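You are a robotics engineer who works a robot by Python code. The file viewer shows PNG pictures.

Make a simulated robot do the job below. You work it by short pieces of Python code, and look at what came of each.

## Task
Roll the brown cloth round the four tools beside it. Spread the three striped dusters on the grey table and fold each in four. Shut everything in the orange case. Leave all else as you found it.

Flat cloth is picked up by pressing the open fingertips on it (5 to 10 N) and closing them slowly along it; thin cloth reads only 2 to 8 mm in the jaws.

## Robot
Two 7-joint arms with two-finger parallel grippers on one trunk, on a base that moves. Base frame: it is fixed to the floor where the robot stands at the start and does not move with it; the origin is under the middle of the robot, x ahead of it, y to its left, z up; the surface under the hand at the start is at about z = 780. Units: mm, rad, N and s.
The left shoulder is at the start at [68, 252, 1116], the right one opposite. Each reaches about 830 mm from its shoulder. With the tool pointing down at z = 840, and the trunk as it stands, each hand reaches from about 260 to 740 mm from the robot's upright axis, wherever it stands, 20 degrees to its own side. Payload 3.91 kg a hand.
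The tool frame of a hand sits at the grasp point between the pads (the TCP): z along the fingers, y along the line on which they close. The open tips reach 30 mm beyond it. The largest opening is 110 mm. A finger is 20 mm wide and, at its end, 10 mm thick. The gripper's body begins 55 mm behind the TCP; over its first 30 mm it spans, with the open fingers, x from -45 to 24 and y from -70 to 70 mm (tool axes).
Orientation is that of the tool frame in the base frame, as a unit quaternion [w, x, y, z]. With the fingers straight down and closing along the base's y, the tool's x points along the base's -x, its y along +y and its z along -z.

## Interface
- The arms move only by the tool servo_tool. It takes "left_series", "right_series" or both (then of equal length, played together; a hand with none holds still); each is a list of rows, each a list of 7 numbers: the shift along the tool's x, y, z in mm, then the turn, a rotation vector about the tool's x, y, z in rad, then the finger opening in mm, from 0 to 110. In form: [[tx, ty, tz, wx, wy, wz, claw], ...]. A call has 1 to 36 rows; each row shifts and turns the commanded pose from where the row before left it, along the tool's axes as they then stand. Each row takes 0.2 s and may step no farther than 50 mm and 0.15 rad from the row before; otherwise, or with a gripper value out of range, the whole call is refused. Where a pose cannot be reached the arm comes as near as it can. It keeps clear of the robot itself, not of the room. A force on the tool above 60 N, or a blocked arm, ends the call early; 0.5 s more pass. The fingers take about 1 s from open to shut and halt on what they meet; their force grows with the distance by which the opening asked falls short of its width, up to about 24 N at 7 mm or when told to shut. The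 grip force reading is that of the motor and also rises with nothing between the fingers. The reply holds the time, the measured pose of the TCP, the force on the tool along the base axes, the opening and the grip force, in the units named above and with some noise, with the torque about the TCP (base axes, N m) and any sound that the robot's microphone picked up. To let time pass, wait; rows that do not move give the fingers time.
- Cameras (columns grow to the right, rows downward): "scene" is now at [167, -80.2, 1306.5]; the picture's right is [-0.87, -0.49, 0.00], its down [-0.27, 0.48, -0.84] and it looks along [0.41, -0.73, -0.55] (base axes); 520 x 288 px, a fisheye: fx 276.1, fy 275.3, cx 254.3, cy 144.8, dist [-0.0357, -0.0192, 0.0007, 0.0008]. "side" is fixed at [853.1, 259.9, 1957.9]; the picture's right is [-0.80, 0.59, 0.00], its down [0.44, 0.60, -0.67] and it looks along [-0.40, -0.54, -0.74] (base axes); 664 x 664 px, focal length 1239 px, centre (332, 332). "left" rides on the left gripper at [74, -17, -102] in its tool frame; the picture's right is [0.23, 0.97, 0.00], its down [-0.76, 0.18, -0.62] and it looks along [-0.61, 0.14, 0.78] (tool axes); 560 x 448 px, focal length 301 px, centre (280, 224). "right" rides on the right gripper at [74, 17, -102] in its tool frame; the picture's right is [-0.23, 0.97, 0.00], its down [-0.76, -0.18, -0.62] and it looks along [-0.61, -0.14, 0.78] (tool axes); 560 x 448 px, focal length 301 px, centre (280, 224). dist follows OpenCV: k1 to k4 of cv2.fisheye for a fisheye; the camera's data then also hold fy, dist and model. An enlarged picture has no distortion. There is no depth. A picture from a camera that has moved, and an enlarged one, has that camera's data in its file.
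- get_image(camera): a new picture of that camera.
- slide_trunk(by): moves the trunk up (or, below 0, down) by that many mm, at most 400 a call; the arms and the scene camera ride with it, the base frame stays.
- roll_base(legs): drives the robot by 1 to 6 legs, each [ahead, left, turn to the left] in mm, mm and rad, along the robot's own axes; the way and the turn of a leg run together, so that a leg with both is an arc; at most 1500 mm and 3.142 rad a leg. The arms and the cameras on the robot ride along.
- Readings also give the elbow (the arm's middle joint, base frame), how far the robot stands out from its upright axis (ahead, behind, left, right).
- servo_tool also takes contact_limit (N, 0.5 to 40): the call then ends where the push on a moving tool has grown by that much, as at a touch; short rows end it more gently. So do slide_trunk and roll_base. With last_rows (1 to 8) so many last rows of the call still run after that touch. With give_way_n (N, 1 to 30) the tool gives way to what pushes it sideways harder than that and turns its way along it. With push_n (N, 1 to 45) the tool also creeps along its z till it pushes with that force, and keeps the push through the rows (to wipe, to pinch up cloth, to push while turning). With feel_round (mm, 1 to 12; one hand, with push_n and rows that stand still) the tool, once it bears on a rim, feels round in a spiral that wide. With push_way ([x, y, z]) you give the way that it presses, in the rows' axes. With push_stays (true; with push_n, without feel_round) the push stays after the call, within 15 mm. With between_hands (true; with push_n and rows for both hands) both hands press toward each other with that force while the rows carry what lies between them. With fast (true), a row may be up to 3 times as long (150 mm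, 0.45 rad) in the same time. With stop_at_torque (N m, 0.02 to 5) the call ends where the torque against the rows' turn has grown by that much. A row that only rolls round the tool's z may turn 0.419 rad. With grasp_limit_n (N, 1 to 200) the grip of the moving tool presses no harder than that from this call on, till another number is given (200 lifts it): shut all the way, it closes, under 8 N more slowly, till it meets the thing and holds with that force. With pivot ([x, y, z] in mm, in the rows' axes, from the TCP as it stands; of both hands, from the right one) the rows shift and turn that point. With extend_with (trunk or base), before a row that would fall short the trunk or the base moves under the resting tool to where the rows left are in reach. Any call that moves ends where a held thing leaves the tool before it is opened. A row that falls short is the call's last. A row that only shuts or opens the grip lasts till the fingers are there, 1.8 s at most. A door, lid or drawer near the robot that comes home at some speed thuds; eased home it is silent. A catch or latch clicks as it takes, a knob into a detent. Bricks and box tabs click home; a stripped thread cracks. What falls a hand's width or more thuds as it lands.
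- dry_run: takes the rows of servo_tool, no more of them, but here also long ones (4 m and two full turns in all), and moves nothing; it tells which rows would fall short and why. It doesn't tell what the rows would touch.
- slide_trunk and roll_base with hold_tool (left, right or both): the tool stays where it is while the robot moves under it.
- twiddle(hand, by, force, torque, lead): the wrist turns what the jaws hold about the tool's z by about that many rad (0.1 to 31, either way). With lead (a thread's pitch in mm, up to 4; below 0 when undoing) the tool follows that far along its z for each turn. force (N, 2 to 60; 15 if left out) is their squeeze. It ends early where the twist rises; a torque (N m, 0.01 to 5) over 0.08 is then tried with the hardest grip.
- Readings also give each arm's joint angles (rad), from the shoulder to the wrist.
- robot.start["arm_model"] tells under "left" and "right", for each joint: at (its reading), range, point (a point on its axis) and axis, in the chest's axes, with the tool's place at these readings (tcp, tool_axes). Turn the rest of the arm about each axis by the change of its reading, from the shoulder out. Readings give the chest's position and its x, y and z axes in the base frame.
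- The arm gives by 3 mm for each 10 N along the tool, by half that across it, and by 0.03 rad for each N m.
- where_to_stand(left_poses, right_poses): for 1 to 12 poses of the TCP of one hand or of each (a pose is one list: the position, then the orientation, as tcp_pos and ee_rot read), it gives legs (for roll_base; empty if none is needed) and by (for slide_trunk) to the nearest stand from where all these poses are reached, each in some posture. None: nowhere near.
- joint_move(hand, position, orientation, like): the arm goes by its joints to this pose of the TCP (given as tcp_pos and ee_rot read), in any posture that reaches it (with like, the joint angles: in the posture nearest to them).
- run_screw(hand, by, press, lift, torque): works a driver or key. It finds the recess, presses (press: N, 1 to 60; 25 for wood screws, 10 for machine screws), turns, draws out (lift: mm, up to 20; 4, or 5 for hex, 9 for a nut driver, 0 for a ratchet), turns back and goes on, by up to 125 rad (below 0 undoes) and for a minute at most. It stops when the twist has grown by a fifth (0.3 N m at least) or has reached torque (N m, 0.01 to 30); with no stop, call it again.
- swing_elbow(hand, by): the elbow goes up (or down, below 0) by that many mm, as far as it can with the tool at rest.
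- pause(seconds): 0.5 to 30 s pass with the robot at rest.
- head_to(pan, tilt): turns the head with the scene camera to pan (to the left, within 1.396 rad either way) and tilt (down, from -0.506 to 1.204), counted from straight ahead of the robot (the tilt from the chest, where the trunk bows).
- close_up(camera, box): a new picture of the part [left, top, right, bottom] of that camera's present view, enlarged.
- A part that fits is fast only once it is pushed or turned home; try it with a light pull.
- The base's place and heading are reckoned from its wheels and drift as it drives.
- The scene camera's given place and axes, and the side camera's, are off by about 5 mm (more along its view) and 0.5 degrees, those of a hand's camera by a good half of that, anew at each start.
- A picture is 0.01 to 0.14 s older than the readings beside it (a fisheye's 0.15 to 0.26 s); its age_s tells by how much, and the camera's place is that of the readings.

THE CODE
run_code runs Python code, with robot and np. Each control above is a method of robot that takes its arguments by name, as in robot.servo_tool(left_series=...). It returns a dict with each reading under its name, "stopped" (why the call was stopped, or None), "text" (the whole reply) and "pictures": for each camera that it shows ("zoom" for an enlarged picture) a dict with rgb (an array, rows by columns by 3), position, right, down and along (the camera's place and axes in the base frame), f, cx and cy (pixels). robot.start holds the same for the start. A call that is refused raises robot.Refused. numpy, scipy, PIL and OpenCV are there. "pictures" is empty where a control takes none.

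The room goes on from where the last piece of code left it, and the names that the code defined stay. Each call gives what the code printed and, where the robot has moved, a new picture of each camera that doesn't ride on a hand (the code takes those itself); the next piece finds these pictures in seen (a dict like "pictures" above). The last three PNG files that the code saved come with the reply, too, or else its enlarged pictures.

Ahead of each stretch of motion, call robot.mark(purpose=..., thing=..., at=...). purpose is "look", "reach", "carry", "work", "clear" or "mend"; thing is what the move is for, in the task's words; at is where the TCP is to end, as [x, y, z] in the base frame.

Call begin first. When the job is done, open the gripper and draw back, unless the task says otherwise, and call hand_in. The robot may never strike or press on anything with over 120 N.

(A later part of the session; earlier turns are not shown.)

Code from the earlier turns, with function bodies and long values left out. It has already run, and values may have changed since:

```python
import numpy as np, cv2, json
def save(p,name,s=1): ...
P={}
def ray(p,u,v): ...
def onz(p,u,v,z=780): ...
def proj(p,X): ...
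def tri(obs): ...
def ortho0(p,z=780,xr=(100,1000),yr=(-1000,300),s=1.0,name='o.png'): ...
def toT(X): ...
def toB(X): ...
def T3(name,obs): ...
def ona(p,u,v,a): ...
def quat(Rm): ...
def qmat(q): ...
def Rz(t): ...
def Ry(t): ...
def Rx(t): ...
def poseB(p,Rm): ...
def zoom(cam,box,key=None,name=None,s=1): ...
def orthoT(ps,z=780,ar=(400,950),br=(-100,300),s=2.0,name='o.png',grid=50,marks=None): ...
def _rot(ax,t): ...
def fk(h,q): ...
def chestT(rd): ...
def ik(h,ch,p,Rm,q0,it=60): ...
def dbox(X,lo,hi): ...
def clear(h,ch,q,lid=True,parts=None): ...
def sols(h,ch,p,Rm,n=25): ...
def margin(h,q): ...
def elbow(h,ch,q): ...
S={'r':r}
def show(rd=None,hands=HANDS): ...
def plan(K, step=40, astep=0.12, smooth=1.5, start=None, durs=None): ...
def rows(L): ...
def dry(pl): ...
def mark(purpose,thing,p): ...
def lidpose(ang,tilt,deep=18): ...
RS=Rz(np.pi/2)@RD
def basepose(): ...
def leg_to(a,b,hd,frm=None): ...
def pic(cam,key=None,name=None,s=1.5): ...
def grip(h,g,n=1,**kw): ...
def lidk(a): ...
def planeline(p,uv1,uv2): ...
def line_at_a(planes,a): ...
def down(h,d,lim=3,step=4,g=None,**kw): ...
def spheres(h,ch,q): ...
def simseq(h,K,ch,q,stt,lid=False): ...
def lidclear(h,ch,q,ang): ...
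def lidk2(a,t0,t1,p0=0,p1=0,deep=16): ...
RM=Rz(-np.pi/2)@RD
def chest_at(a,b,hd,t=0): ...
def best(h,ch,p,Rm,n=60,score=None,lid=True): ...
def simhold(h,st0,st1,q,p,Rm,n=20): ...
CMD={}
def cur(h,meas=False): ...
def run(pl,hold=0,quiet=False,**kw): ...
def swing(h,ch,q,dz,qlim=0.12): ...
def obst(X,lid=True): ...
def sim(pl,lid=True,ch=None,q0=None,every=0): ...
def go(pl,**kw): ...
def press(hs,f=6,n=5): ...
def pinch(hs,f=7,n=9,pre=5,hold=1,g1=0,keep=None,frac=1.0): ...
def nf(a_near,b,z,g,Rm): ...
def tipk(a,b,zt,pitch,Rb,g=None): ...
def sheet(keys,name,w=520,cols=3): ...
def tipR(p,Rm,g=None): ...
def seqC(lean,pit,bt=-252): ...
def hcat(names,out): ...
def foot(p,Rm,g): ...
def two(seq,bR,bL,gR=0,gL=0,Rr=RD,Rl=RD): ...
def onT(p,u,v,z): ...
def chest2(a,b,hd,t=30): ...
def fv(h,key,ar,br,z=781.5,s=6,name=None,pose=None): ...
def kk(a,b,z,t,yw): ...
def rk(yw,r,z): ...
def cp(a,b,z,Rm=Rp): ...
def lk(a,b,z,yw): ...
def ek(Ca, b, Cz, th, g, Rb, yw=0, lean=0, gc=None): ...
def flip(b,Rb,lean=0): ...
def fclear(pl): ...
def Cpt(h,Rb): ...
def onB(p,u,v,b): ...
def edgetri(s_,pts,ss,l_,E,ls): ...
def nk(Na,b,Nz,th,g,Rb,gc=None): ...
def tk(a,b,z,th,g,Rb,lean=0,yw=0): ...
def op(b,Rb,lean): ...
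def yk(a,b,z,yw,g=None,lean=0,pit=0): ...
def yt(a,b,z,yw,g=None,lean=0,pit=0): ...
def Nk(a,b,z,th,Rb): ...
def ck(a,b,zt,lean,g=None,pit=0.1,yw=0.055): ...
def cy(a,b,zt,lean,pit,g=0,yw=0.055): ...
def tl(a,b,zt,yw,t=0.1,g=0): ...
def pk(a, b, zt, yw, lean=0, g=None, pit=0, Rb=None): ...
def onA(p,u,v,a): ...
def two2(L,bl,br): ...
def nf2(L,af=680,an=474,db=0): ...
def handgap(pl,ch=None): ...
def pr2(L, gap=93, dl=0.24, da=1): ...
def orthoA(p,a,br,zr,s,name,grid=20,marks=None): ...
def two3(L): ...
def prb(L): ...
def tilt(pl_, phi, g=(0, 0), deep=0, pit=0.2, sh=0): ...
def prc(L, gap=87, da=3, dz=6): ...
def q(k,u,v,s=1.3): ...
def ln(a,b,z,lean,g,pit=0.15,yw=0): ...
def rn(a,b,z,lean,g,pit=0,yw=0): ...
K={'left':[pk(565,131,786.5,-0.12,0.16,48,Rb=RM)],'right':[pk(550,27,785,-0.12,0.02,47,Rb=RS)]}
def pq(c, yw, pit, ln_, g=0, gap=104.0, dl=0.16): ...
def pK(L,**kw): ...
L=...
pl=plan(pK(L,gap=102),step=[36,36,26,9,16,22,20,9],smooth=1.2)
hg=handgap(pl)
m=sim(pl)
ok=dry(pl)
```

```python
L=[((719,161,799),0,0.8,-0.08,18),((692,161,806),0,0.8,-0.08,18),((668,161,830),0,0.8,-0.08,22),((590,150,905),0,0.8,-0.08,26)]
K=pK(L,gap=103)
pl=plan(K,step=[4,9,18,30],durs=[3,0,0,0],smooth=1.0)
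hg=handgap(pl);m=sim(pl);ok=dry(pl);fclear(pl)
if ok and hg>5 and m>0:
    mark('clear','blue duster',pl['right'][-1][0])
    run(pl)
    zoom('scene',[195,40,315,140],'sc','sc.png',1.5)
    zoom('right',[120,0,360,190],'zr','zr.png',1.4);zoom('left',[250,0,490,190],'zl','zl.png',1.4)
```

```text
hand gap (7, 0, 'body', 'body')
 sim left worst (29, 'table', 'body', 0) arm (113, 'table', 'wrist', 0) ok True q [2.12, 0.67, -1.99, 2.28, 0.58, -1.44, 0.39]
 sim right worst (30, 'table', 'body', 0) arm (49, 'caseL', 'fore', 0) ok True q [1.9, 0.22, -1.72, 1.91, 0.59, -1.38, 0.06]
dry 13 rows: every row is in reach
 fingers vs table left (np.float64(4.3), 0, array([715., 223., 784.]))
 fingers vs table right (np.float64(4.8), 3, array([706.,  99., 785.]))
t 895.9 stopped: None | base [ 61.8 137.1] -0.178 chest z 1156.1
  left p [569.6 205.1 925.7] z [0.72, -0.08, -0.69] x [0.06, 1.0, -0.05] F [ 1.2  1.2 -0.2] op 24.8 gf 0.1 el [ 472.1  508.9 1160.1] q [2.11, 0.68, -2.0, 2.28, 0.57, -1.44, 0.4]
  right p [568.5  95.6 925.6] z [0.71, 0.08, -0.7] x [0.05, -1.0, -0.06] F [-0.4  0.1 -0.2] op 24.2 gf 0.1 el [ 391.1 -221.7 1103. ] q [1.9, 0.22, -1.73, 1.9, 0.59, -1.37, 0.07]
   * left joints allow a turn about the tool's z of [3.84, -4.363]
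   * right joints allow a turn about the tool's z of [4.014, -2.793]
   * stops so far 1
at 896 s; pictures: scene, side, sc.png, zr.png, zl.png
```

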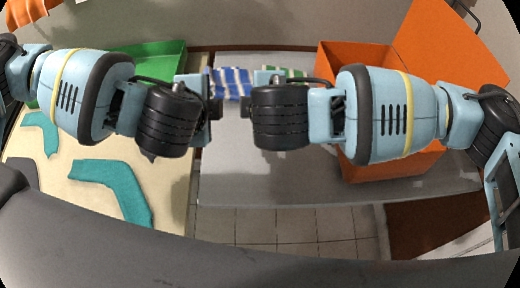

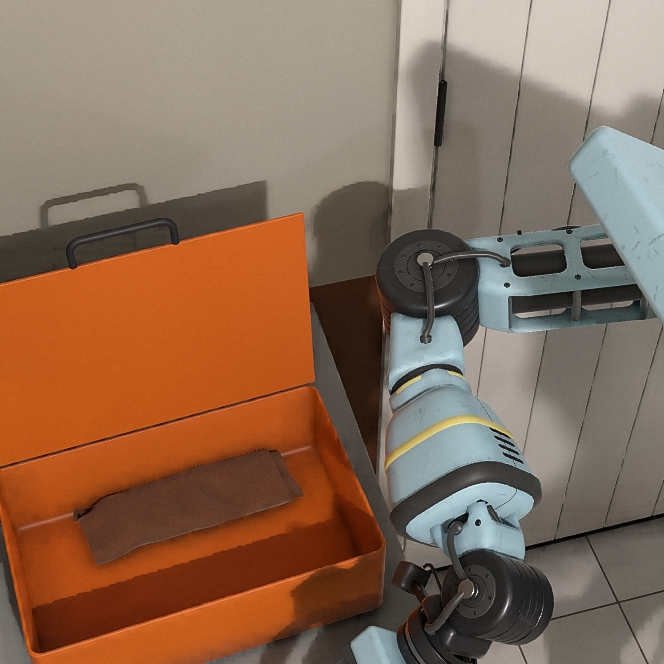

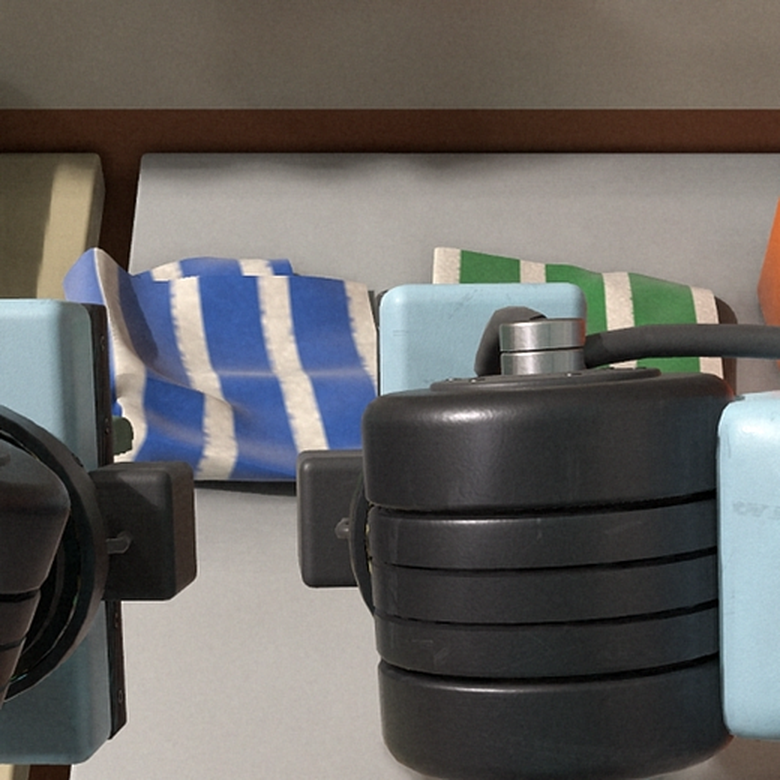

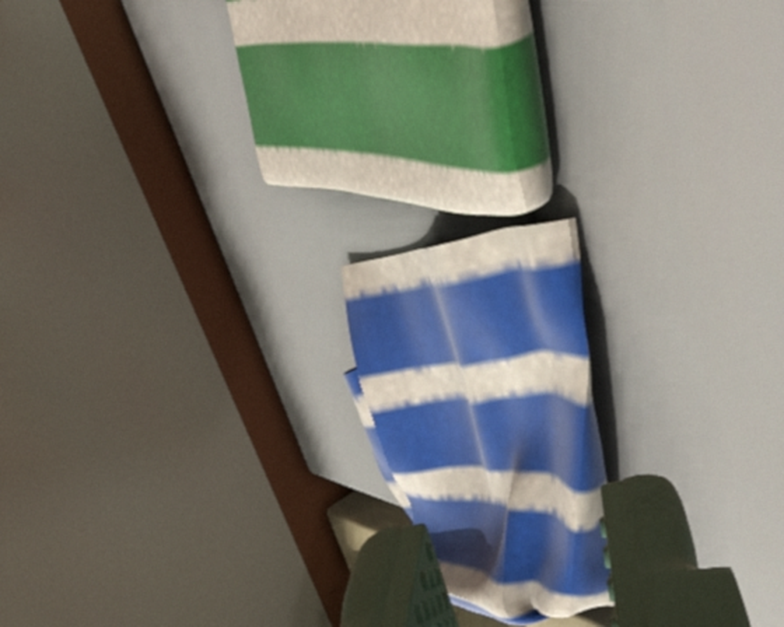

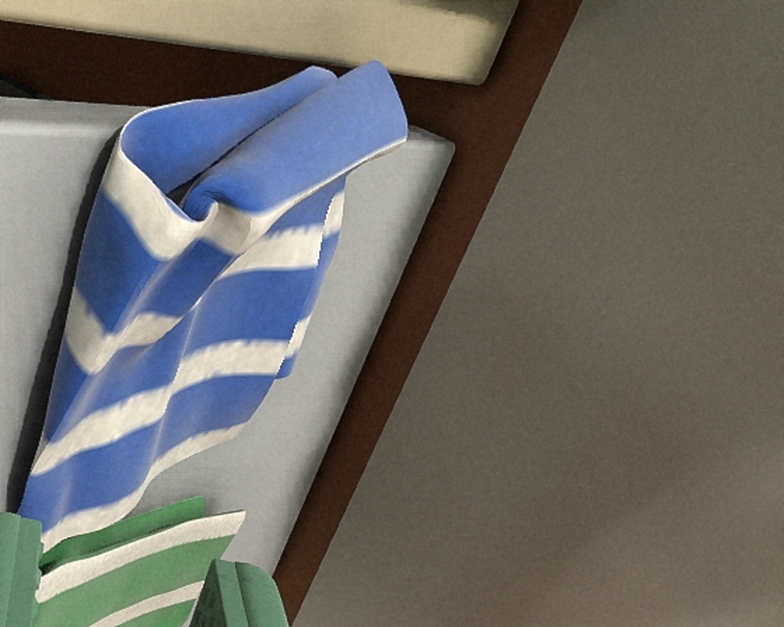

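```python
T3('top far-right',[q('sc',368,283,1.5),q('zr',343,266,1.4)])
T3('inner corner',[q('sc',289,260,1.5),q('zr',345,372,1.4),q('zl',290,377,1.4)])
T3('top far-left',[q('sc',97,247,1.5),q('zl',407,138,1.4)])
print('near-right',onT(P['zr'],572/1.4,219/1.4,795))
print('bottom far-left',[onT(P['zl'],325/1.4,68/1.4,z) for z in (780,790)])
print('near-left top',[onT(P['zl'],200/1.4,222/1.4,z) for z in (805,815)])
zoom('left',[290,110,370,175],'zl2','zl.png',1.5)
zoom('right',[215,65,295,145],'zr2','zr.png',1.5)
```

```text
top far-right [828.8 115.7 772.9] [5. 5.]
inner corner [822.9 149.  793.6] [3.2 6.3 3.2]
top far-left [826.3 233.3 804.2] [0.6 0.6]
near-right [676.4  87.6 795. ]
bottom far-left [array([805. , 245.3, 780. ]), array([789.2, 247.3, 790. ])]
near-left top [array([728.8, 212.1, 805. ]), array([715.1, 216.3, 815. ])]
at 896 s; pictures: zl.png, zr.png
```

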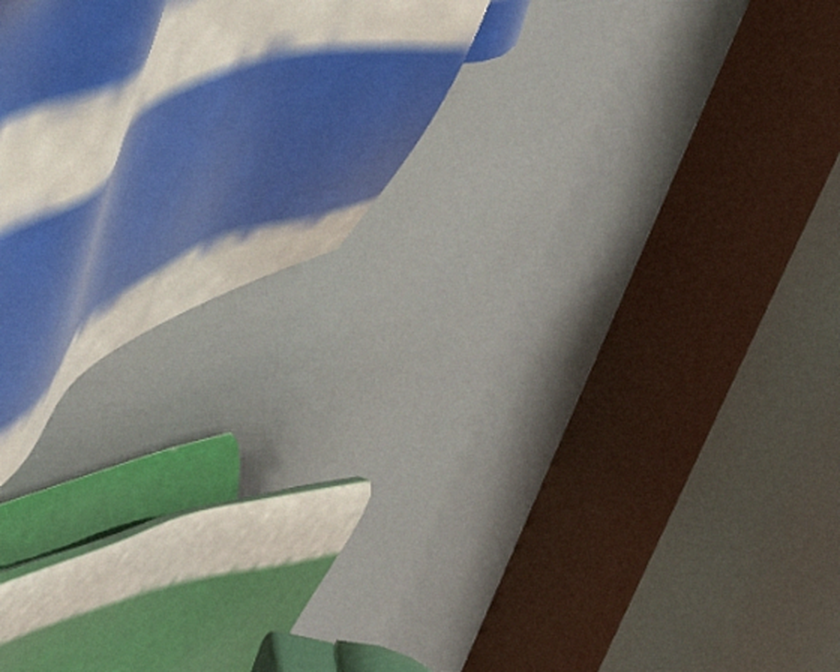

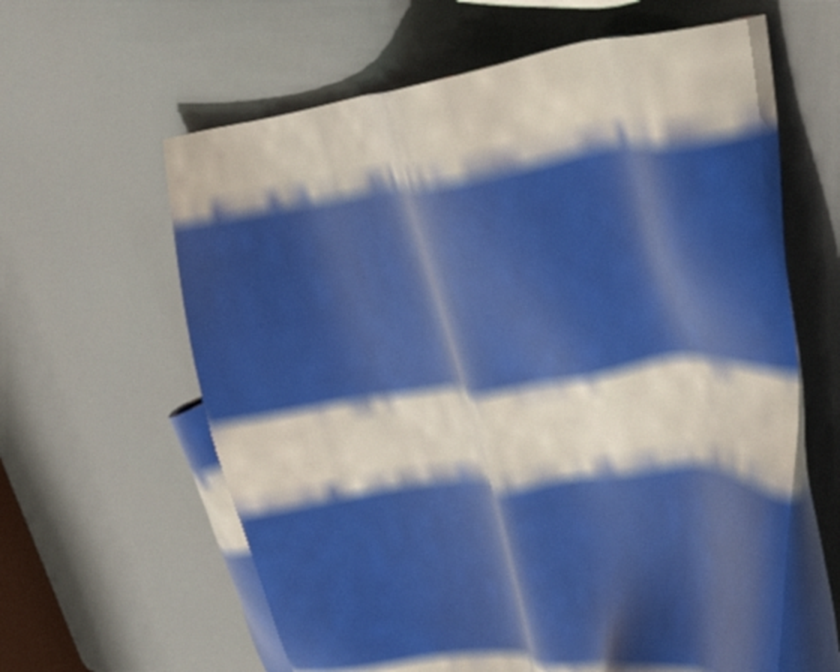

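```python
Kl=[tk(730,200,850,0.6,6,RM,lean=0.12),tk(796,196,812,0.42,0,RM,lean=0.1),tk(799,200,794,0.4,0,RM,lean=0.08),tk(799,222,793,0.4,0,RM,lean=0.05)]
pl=plan({'left':Kl,'right':[(None,None,None)]*4},step=[36,26,9,7],smooth=1.0)
hg=handgap(pl);pl.pop('right');m=sim(pl);ok=dry(pl);fclear(pl)
if ok and hg>5 and m>0:
    mark('mend','blue duster',pl['left'][-1][0])
    run(pl,hold=1)
    zoom('scene',[190,45,300,125],'sc','sc.png',1.5)
    zoom('right',[190,40,350,170],'zr','zr.png',1.4);pic('left','l','l.png',1.4)
```

```text
hand gap (11, 0, 'body', 'body')
 sim left worst (60, 'tray', 'cam', 13) arm (141, 'tray', 'wrist', 14) ok True q [1.94, 0.4, -1.96, 1.04, 1.4, -0.88, -0.6]
dry 14 rows: every row is in reach
 fingers vs table left (np.float64(8.6), 14, array([790., 233., 789.]))
t 899.1 stopped: None | base [ 61.8 137.1] -0.178 chest z 1155.5
  left p [787.  222.2 819.9] z [0.39, -0.05, -0.92] x [0.02, 1.0, -0.05] F [0.2 0.5 0. ] op 0.0 gf 18.4 el [ 495.1  420.3 1106.1] q [1.92, 0.4, -1.92, 1.04, 1.37, -0.9, -0.6]
   * left joints allow a turn about the tool's z of [2.269, -3.665]
   * stops so far 1
at 899 s; pictures: scene, side, sc.png, zr.png, l.png
```

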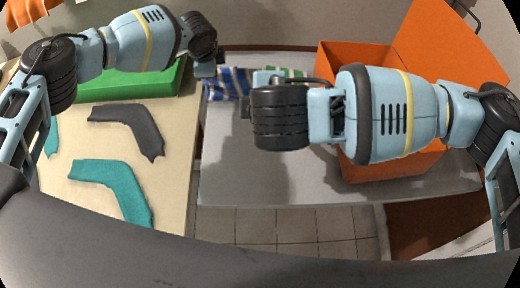

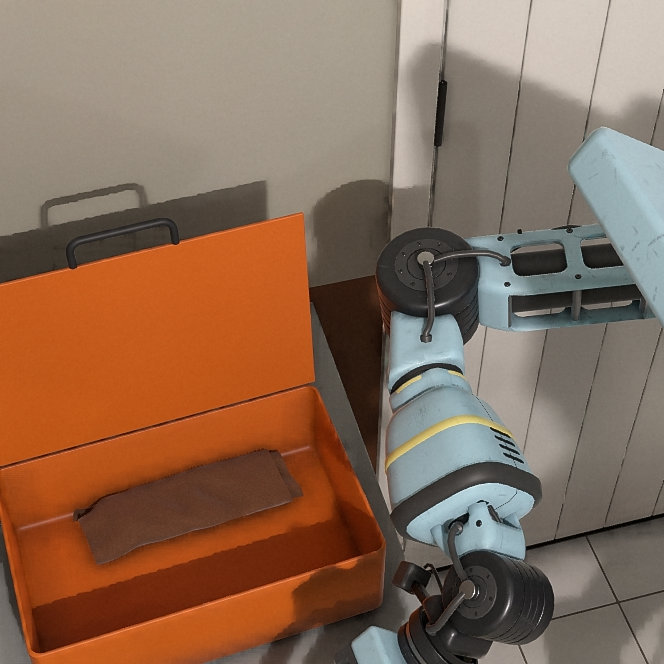

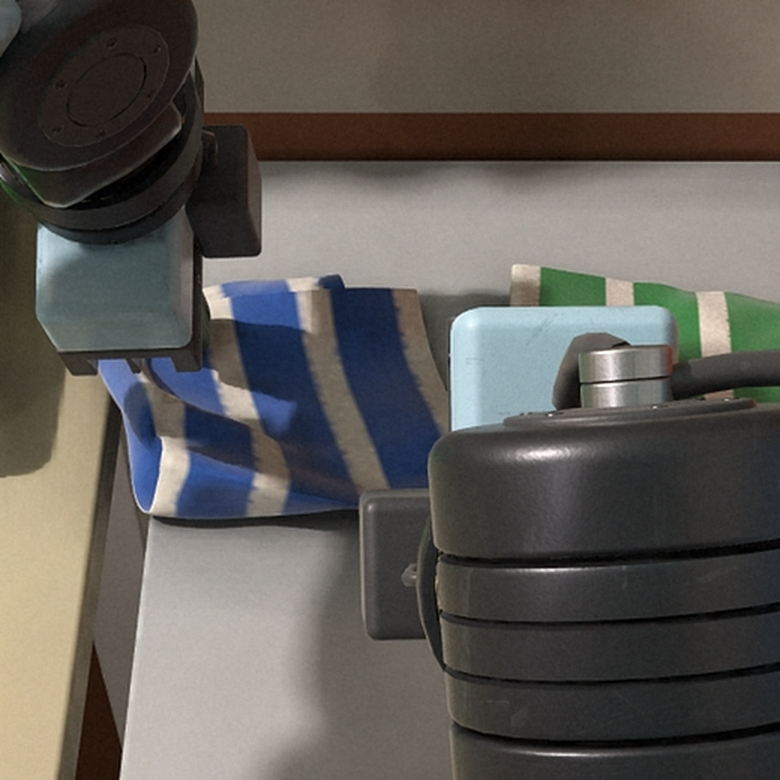

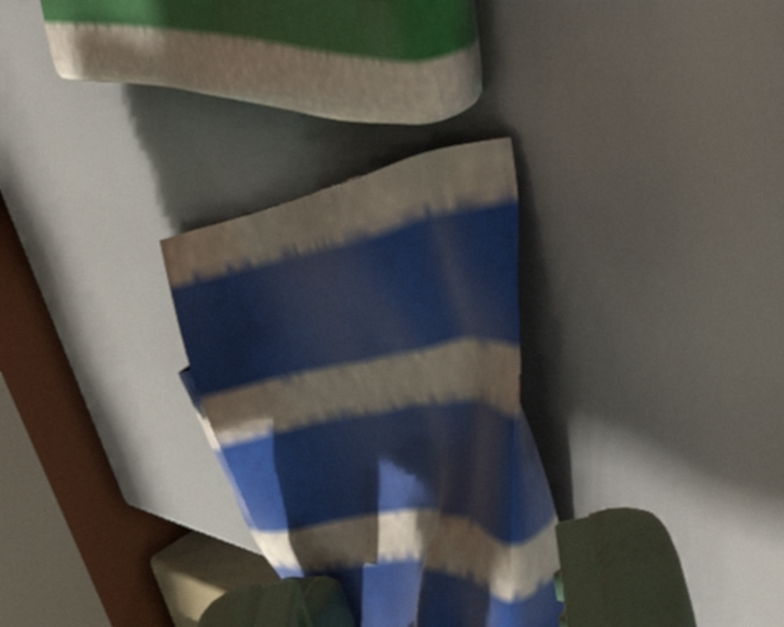

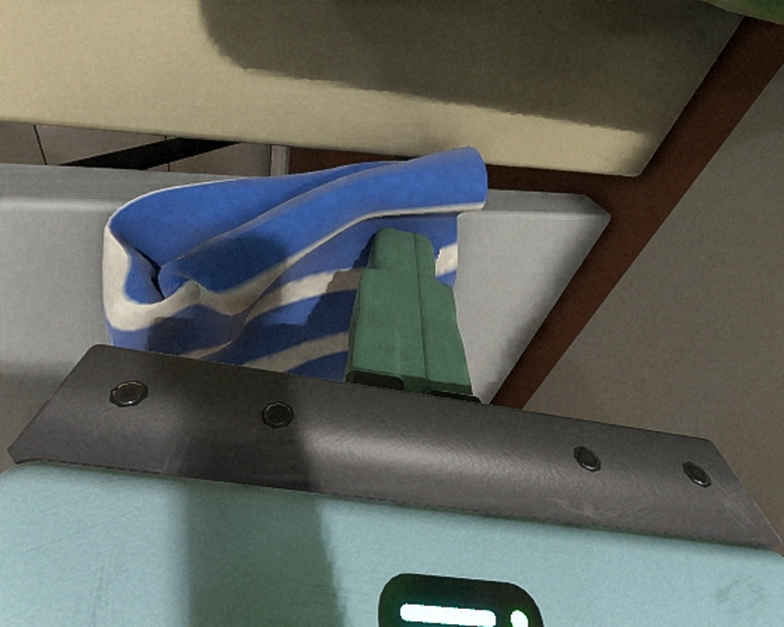

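```python
save(P['rd'],'rd.png',1.5);save(P['bl'],'bl.png',1.3)
```

```text
at 899 s; pictures: rd.png, bl.png
```

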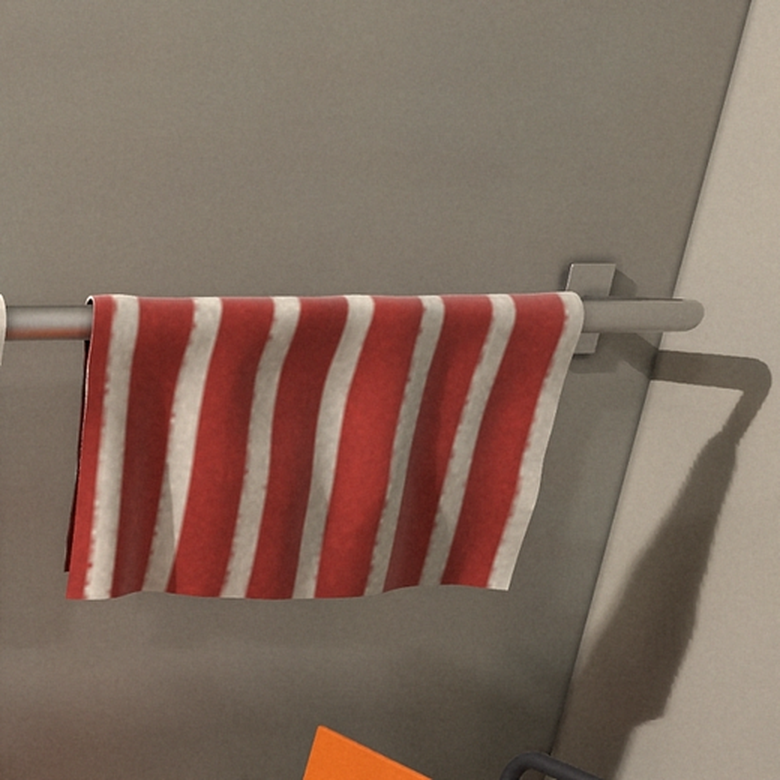

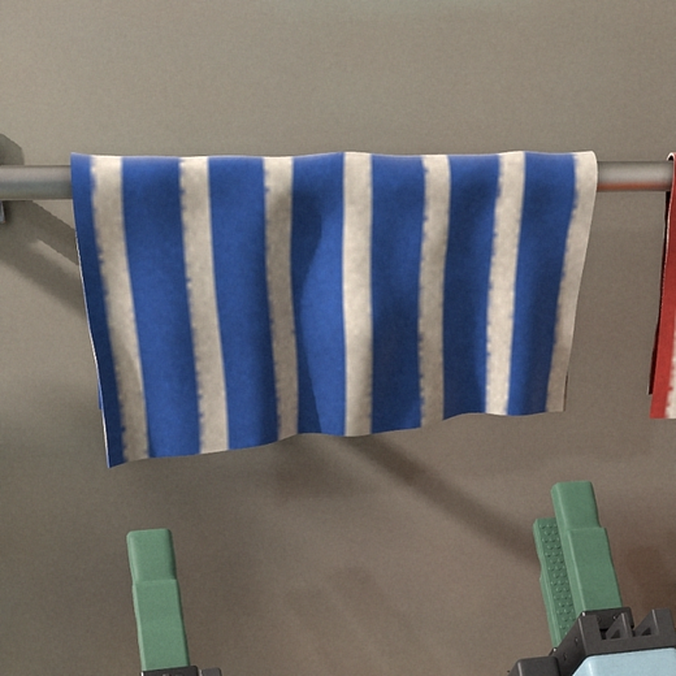

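```python
Kl=[tk(795,220,825,0.42,6,RM,lean=0.05),tk(700,190,940,0.95,24,RM)]
Kr=[tk(596,92,912,0.82,20,RS,lean=-0.07),tk(630,20,1010,1.05,10,RS)]
pl=plan({'left':Kl,'right':Kr},step=[18,36],astep=0.14,smooth=1.0)
hg=handgap(pl);m=sim(pl);ok=dry(pl)
if ok and hg>5 and m>0:
    mark('clear','blue duster',pl['left'][-1][0])
    run(pl)
    mark('look','red duster',pl['right'][-1][0])
    S['r']=robot.head_to(pan=-0.08,tilt=0.5)
    pic('scene','s','s.png',2)
    pic('left','l','l.png',1.3)
```

```text
hand gap (60, 7, 'wrist', 'body')
 sim left worst (59, 'tray', 'cam', 0) arm (140, 'tray', 'wrist', 0) ok True q [2.22, 0.55, -2.05, 1.96, 0.59, -1.31, 0.33]
 sim right worst (66, 'lid', 'elbow', 6) arm (66, 'lid', 'elbow', 6) ok True q [2.07, 0.4, -1.71, 2.02, 0.5, -1.4, 0.04]
dry 8 rows: every row is in reach
t 901.3 stopped: None | base [ 61.8 137.1] -0.178 chest z 1154.9
  left p [676.7 189.8 958.3] z [0.81, -0.01, -0.58] x [0.0, 1.0, -0.01] F [ 1.5  1.5 -0.3] op 25.1 gf 0.1 el [ 482.7  472.3 1190.1] q [2.22, 0.56, -2.05, 1.96, 0.59, -1.31, 0.32]
  right p [ 604.4   19.8 1025.5] z [0.87, 0.01, -0.5] x [0.01, -1.0, -0.0] F [-0.5  0.1 -0.6] op 10.1 gf 0.0 el [ 369.5 -279.9 1157. ] q [2.07, 0.4, -1.7, 2.02, 0.5, -1.39, 0.04]
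   * left joints allow a turn about the tool's z of [3.665, -4.363]
   * right joints allow a turn about the tool's z of [4.363, -4.014]
   * stops so far 1
at 903 s; pictures: scene, side, s.png, l.png
```

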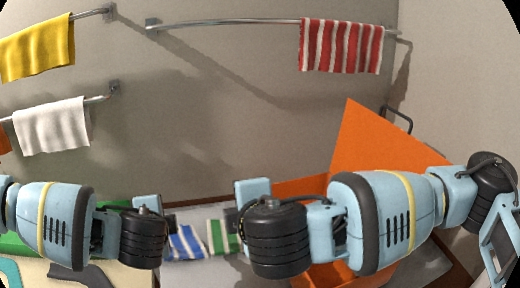

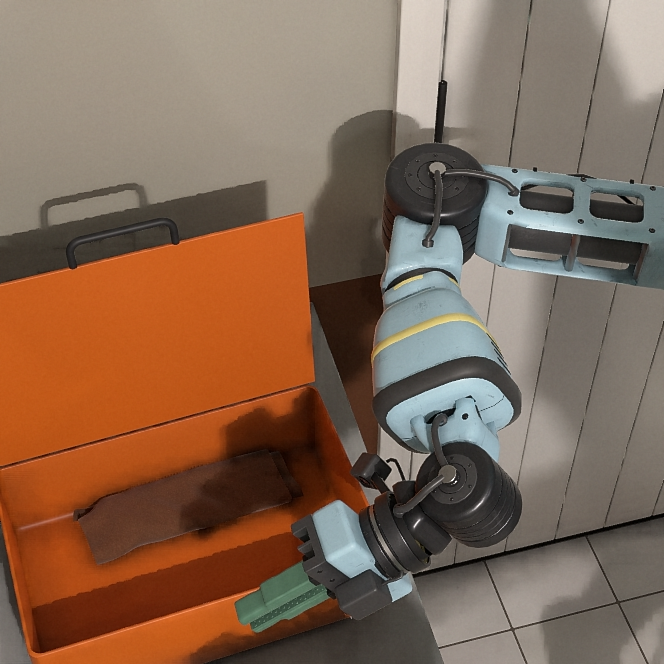

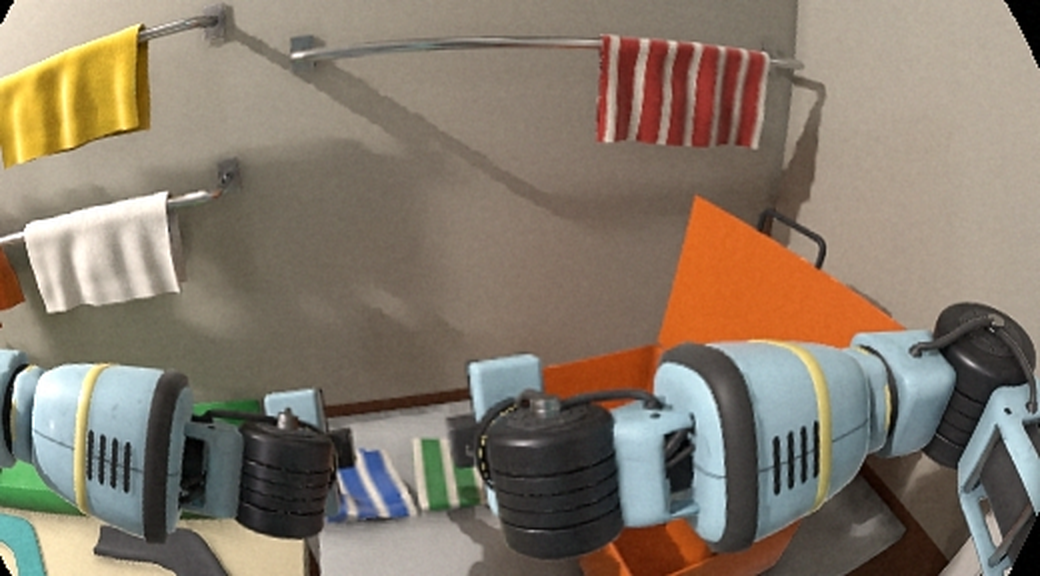

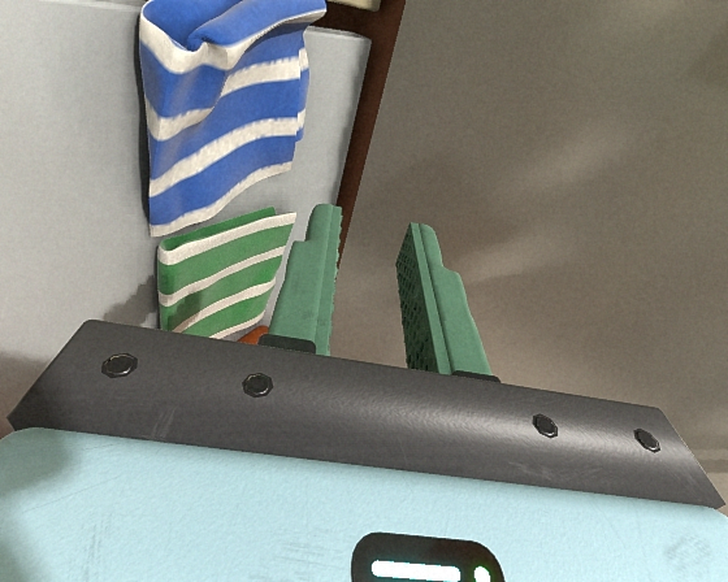

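```python
z=zoom('scene',[135,0,425,110],'rail','z.png',2)
orthoA(P['rail'],845,(-500,220),(1150,1380),2.2,'o.png')
print(P['rail']['position'],toT(np.array(P['rail']['position'])))
```

```text
[ 276.2   -4.4 1346. ] [ 259.8   94.  1346. ]
at 903 s; pictures: z.png, o.png
```

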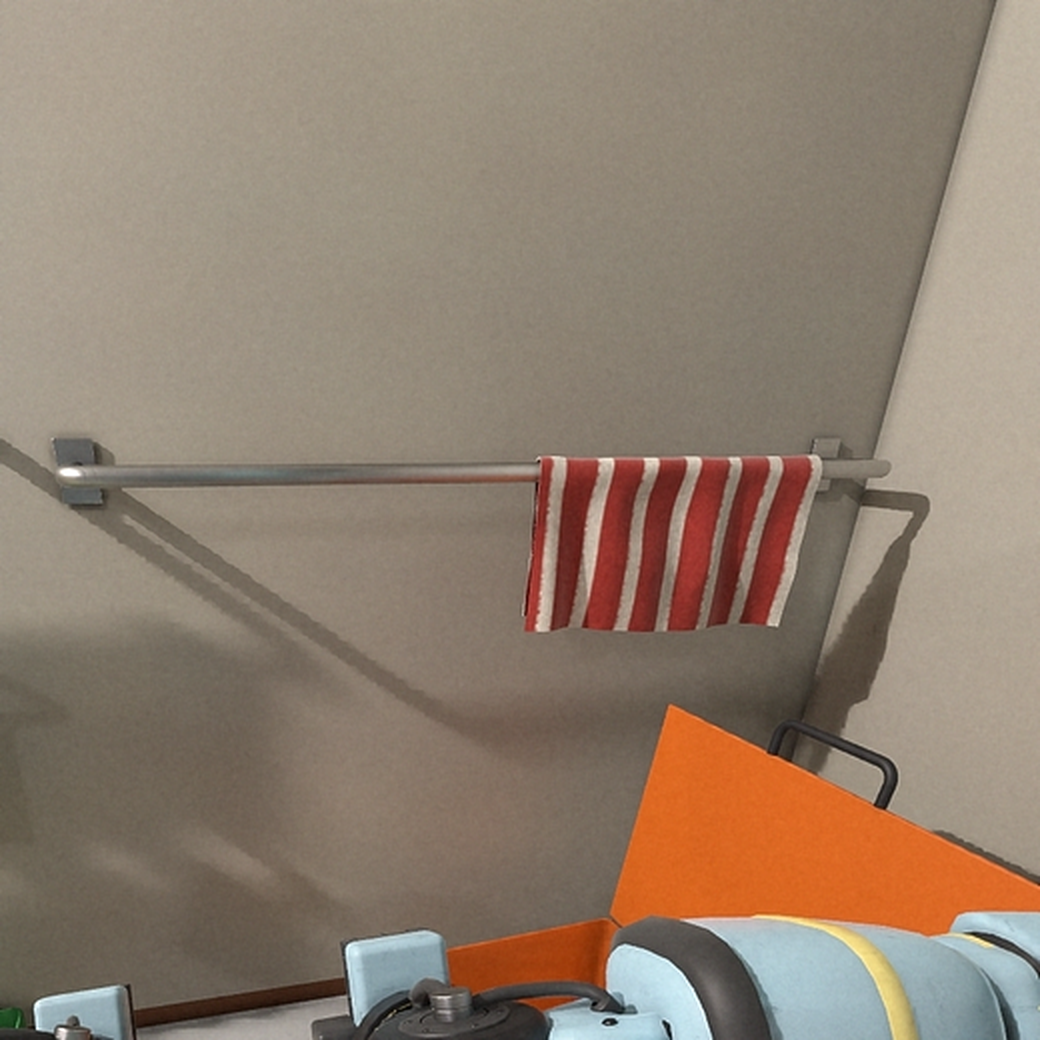

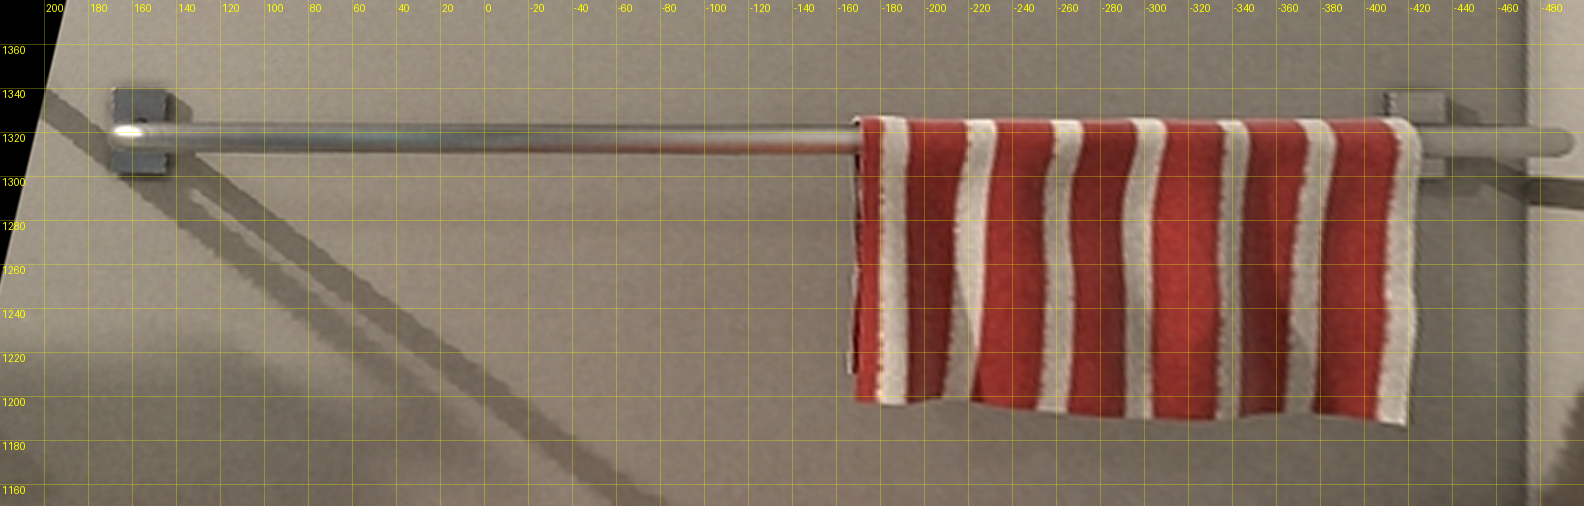

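```python
Kl=[tk(730,140,1060,1.65,28,RM),tk(790,100,1135,2.3,28,RM)]
Kr=[tk(710,-90,1190,1.35,0,RS),tk(795,-184,1314,1.57,0,RS)]
pl=plan({'left':Kl,'right':Kr},step=[42,36],astep=0.14,smooth=1.5)
hg=handgap(pl);m=sim(pl,every=4);ok=dry(pl)
pl2=plan({'left':[Kl[-1]]*2,'right':[tk(838,-184,1314,1.57,0,RS),tk(838,95,1316,1.57,0,RS)]},step=[20,40],start={'left':Kl[-1],'right':Kr[-1]})
full={h:pl[h]+pl2[h][1:] for h in pl};print('with slide');handgap(full);sim(full,every=0);dry(full)
```

```text
hand gap (64, 0, 'wrist', 'body')
    left 0 True [676.9 189.9 958. ] el [ 483.4  472.5 1189.4] [2.21, 0.56, -2.05, 1.96, 0.59, -1.31, 0.32] (163, 'table', 'body')
    left 4 True [ 690.7  160.3 1017.1] el [ 491.7  436.4 1194.5] [2.23, 0.44, -2.09, 1.95, 0.23, -1.53, 0.47] (189, 'table', 'body')
    left 8 True [ 724.3  125.7 1078.2] el [ 498.3  380.4 1188.3] [2.21, 0.27, -2.2, 1.7, -0.16, -1.7, 0.58] (186, 'caseL', 'wrist')
    left 12 True [ 767.6  100.  1115. ] el [ 496.8  323.3 1158.1] [2.12, 0.09, -2.29, 1.23, -0.42, -1.71, 0.72] (142, 'caseL', 'wrist')
 sim left worst (142, 'caseL', 'wrist', 12) arm (142, 'caseL', 'wrist', 12) ok True q [2.12, 0.09, -2.29, 1.23, -0.42, -1.71, 0.72]
    right 0 True [ 604.2   19.9 1025.3] el [ 369.7 -280.1 1156.6] [2.07, 0.4, -1.7, 2.03, 0.5, -1.39, 0.04] (67, 'lid', 'elbow')
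    right 4 True [ 649.6  -45.3 1126.9] el [ 336.8 -324.1 1195.3] [2.19, 0.56, -1.63, 1.97, 0.5, -1.23, -0.09] (98, 'lid', 'elbow')
    right 8 True [ 710.9 -123.7 1238.7] el [ 312.3 -345.1 1220.9] [2.29, 0.65, -1.57, 1.72, 0.51, -0.94, -0.26] (107, 'lid', 'fore')
    right 12 True [ 765. -184. 1314.] el [ 316.9 -334.6 1235.6] [2.33, 0.61, -1.55, 1.39, 0.53, -0.67, -0.39] (109, 'lid', 'fore')
 sim right worst (67, 'lid', 'elbow', 0) arm (67, 'lid', 'elbow', 0) ok True q [2.33, 0.61, -1.55, 1.39, 0.53, -0.67, -0.39]
dry 12 rows: every row is in reach
with slide
 hand gap (64, 0, 'wrist', 'body')
 sim left worst (142, 'caseL', 'wrist', 12) arm (142, 'caseL', 'wrist', 12) ok True q [2.12, 0.09, -2.29, 1.23, -0.42, -1.71, 0.72]
 sim right worst (67, 'lid', 'elbow', 0) arm (67, 'lid', 'elbow', 0) ok True q [2.34, -0.13, -1.54, 0.86, 0.42, -0.85, -0.27]
dry 23 rows: every row is in reach
at 903 s; pictures: scene, side
```

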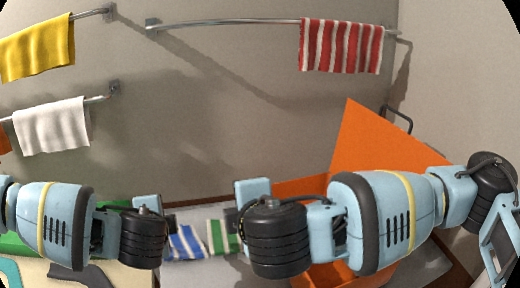

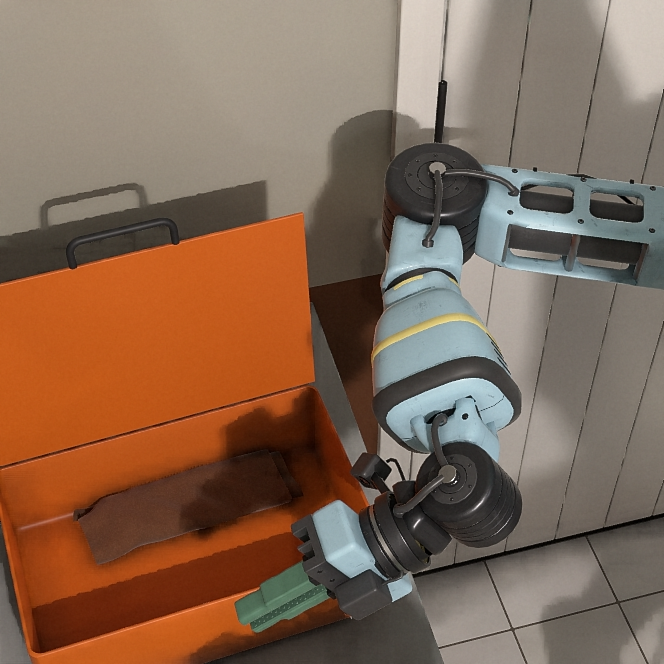

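```python
mark('reach','red duster',pl['right'][-1][0])
run(pl)
zoom('scene',[250,0,370,90],'sc','sc.png',1.4)
pic('right','r','r.png',1.5);pic('left','l','l.png',1.5)
```

```text
t 905.5 stopped: None | base [ 61.8 137.1] -0.178 chest z 1155.4
  left p [ 766.9   99.  1114.5] z [0.74, -0.01, 0.67] x [0.0, 1.0, 0.01] F [ 1.7 -1.2 -3.9] op 28.1 gf 0.0 el [ 498.7  340.2 1133. ] q [2.03, 0.15, -2.13, 1.22, -0.59, -1.66, 0.62]
  right p [ 763.6 -183.2 1315.2] z [1.0, -0.0, 0.0] x [-0.0, -1.0, 0.01] F [-0.7  0.4 -0.5] op 0.0 gf 18.8 el [ 317.4 -334.1 1234.1] q [2.33, 0.61, -1.54, 1.4, 0.53, -0.67, -0.4]
   * left joints allow a turn about the tool's z of [3.84, -2.618]
   * right joints allow a turn about the tool's z of [4.887, -3.665]
   * stops so far 1
at 905 s; pictures: scene, side, sc.png, r.png, l.png
```

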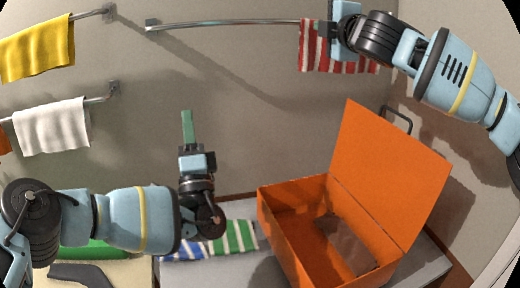

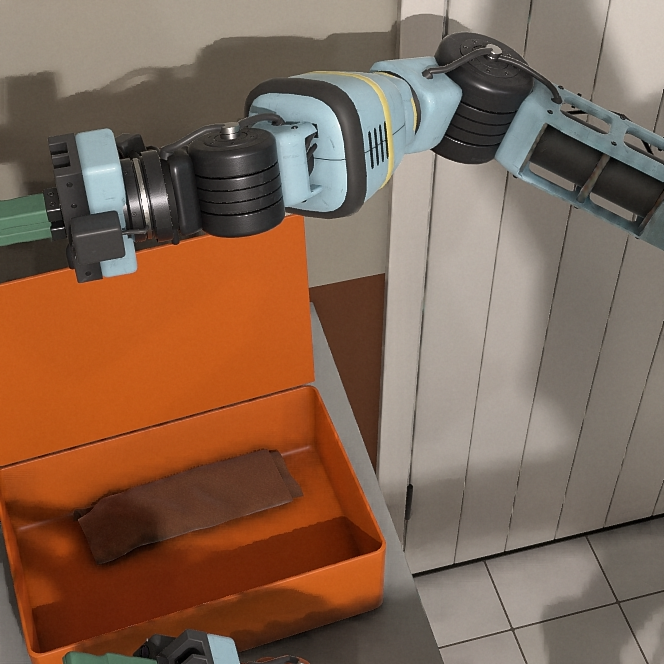

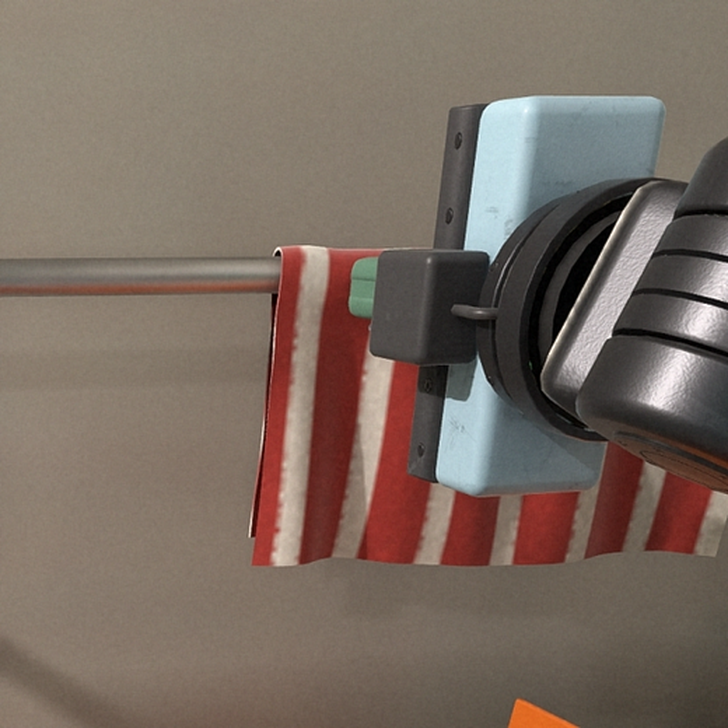

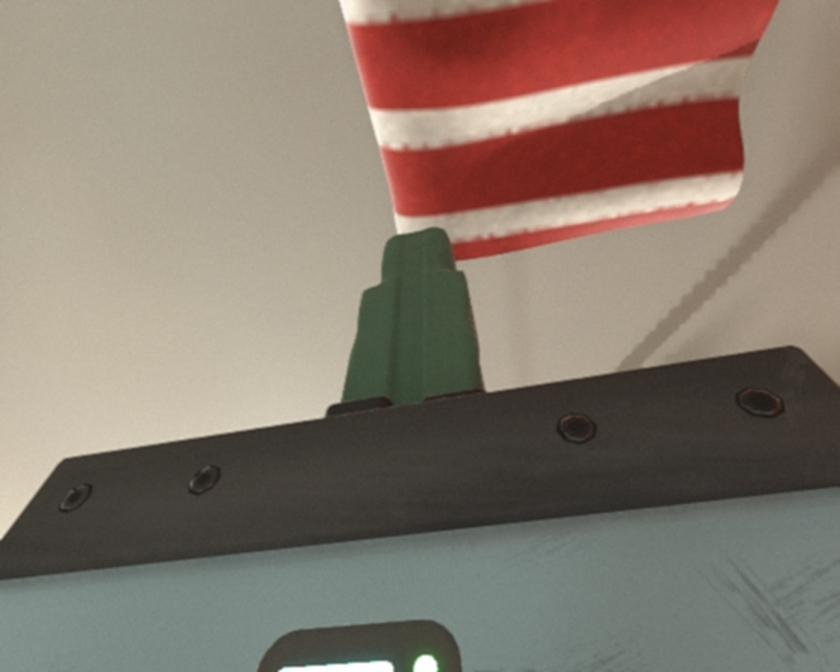

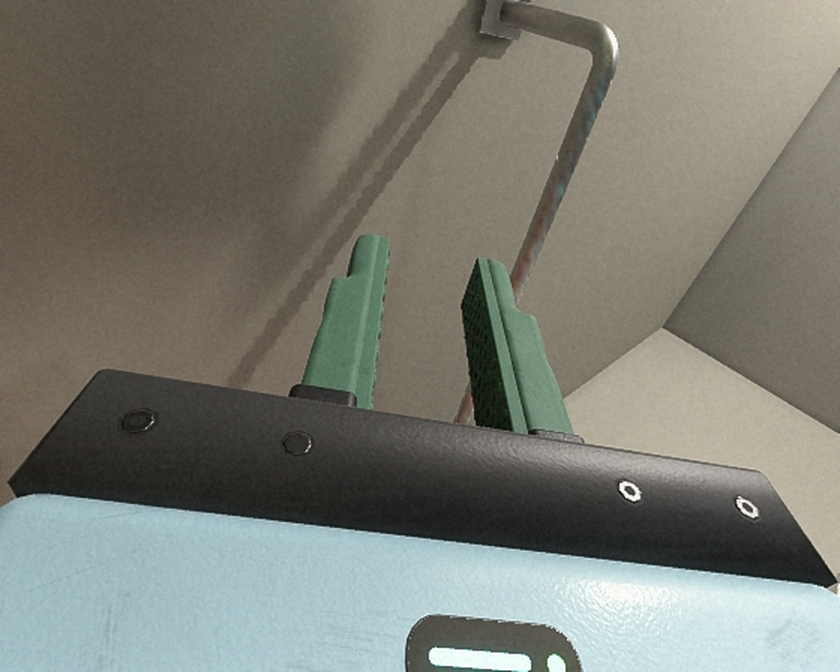

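```python
for u,v in [(340,0),(370,110),(398,230)]: print('top',onA(P['r'],u/1.5,v/1.5,848))
print('left edge',onA(P['r'],470/1.5,258/1.5,840),onA(P['r'],725/1.5,207/1.5,840))
for u,v in [(601,75),(566,160),(530,262),(464,415)]: print('rail',onT(P['l'],u/1.5,v/1.5,1316))
T3('front corner',[q('r',725,207,1.5),q('sc',253,565,1.4)])
T3('white2 top',[q('r',369,109,1.5),q('sc',405,250,1.4)])
```

```text
top [ 848.  -258.2 1325.1]
top [ 848.  -223.9 1325. ]
top [ 848.  -174.1 1326.9]
left edge [ 840.  -157.6 1297.8] [ 840.  -157.7 1191.4]
rail [ 848.5  151.9 1316. ]
rail [ 848.   102.8 1316. ]
rail [ 842.8   29.5 1316. ]
rail [ 842.7 -143.1 1316. ]
front corner [ 829.9 -163.3 1199.1] [1.5 1.5]
white2 top [ 841.9 -225.4 1324.5] [0.1 0.1]
at 905 s; pictures: none, as the robot has not moved
```

```python
pl=plan({'right':[tk(824,-179,1316,1.57,0,RS)]},step=14,smooth=0.5)
mark('reach','red duster',pl['right'][-1][0]+[12,0,0])
run(pl,quiet=True)
pl=plan({'right':[tk(850,-179,1316,1.57,0,RS)]},step=2.5,smooth=0)
run(pl,contact_limit=2.0)
zoom('right',[170,60,400,240],'zr','zr.png',1.3)
```

```text
t 908.0 stopped: stopped in row 5 (right hand): the force on the tool changed by as much as was asked; the commanded pose now lies on the row's line, as far along as the tool got | base [ 61.8 137.1] -0.178 chest z 1155.4
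  right p [ 801.8 -178.5 1316.3] z [1.0, -0.0, -0.0] x [-0.0, -1.0, -0.0] F [-0.7  0.1 -0.7] op 0.0 gf 18.6 el [ 341.5 -302.3 1236.1] q [2.31, 0.49, -1.54, 1.18, 0.57, -0.58, -0.46]
   * right joints allow a turn about the tool's z of [4.887, -3.665]
   * stops so far 1
   * stopped in row 5 (right hand) the force on the tool changed by as much as was asked; the commanded pose now lies on the row's line, as far along as the tool got
at 908 s; pictures: scene, side, zr.png
```

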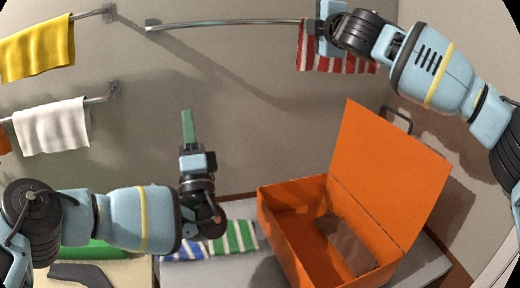

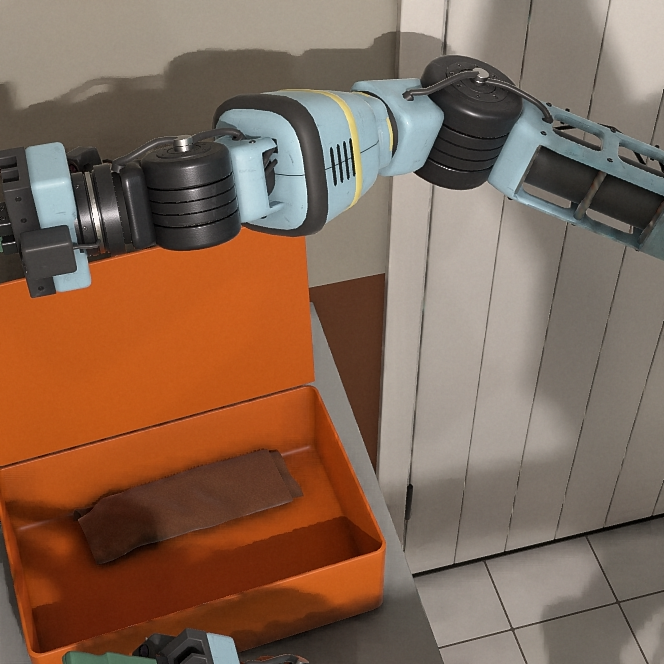

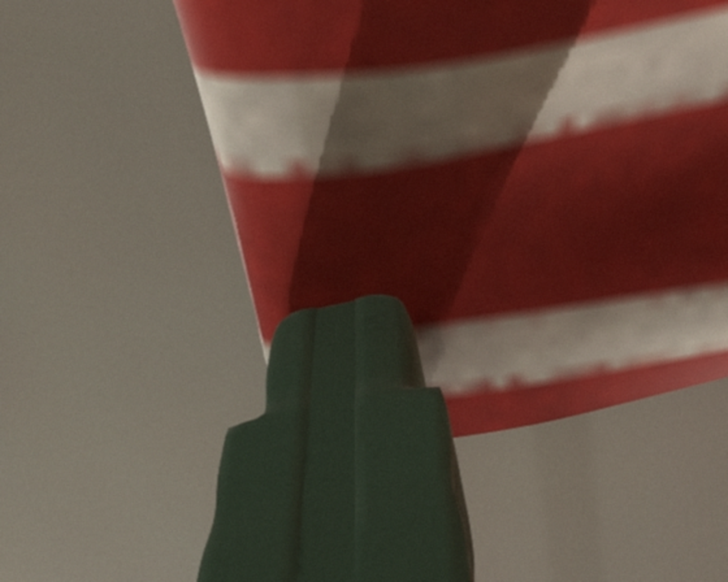

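```python
def slide(db,da,n,f=2.5,pre=2,dz=0):
    Rm=cur('right')[1];w=np.ones(n);w[0]=w[-1]=0.5;w/=w.sum()
    rw=[[0,0,0,0,0,0,0]]*pre+[[*map(float,Rm.T@np.array([da,db,dz])*x),0,0,0,0] for x in w]
    rd=robot.servo_tool(right_series=rw,push_n=f);S['r']=rd;CMD.pop('right',None);show(rd,['right']);return rd
mark('work','red duster',[804,95,1317])
slide(64,0.5,5)
zoom('scene',[230,0,390,110],'sc','sc.png',1.4)
pic('right','r','r.png',1.2)
```

```text
t 909.9 stopped: None | base [ 61.8 137.1] -0.178 chest z 1155.4
  right p [ 802.8 -115.2 1315.2] z [1.0, -0.0, -0.0] x [-0.0, -1.0, -0.0] F [-0.8  0.  -0.5] op 0.0 gf 19.1 el [ 360.  -271.9 1236. ] q [2.3, 0.39, -1.51, 1.19, 0.49, -0.7, -0.39]
   * right joints allow a turn about the tool's z of [4.538, -3.665]
   * stops so far 1
at 910 s; pictures: scene, side, sc.png, r.png
```

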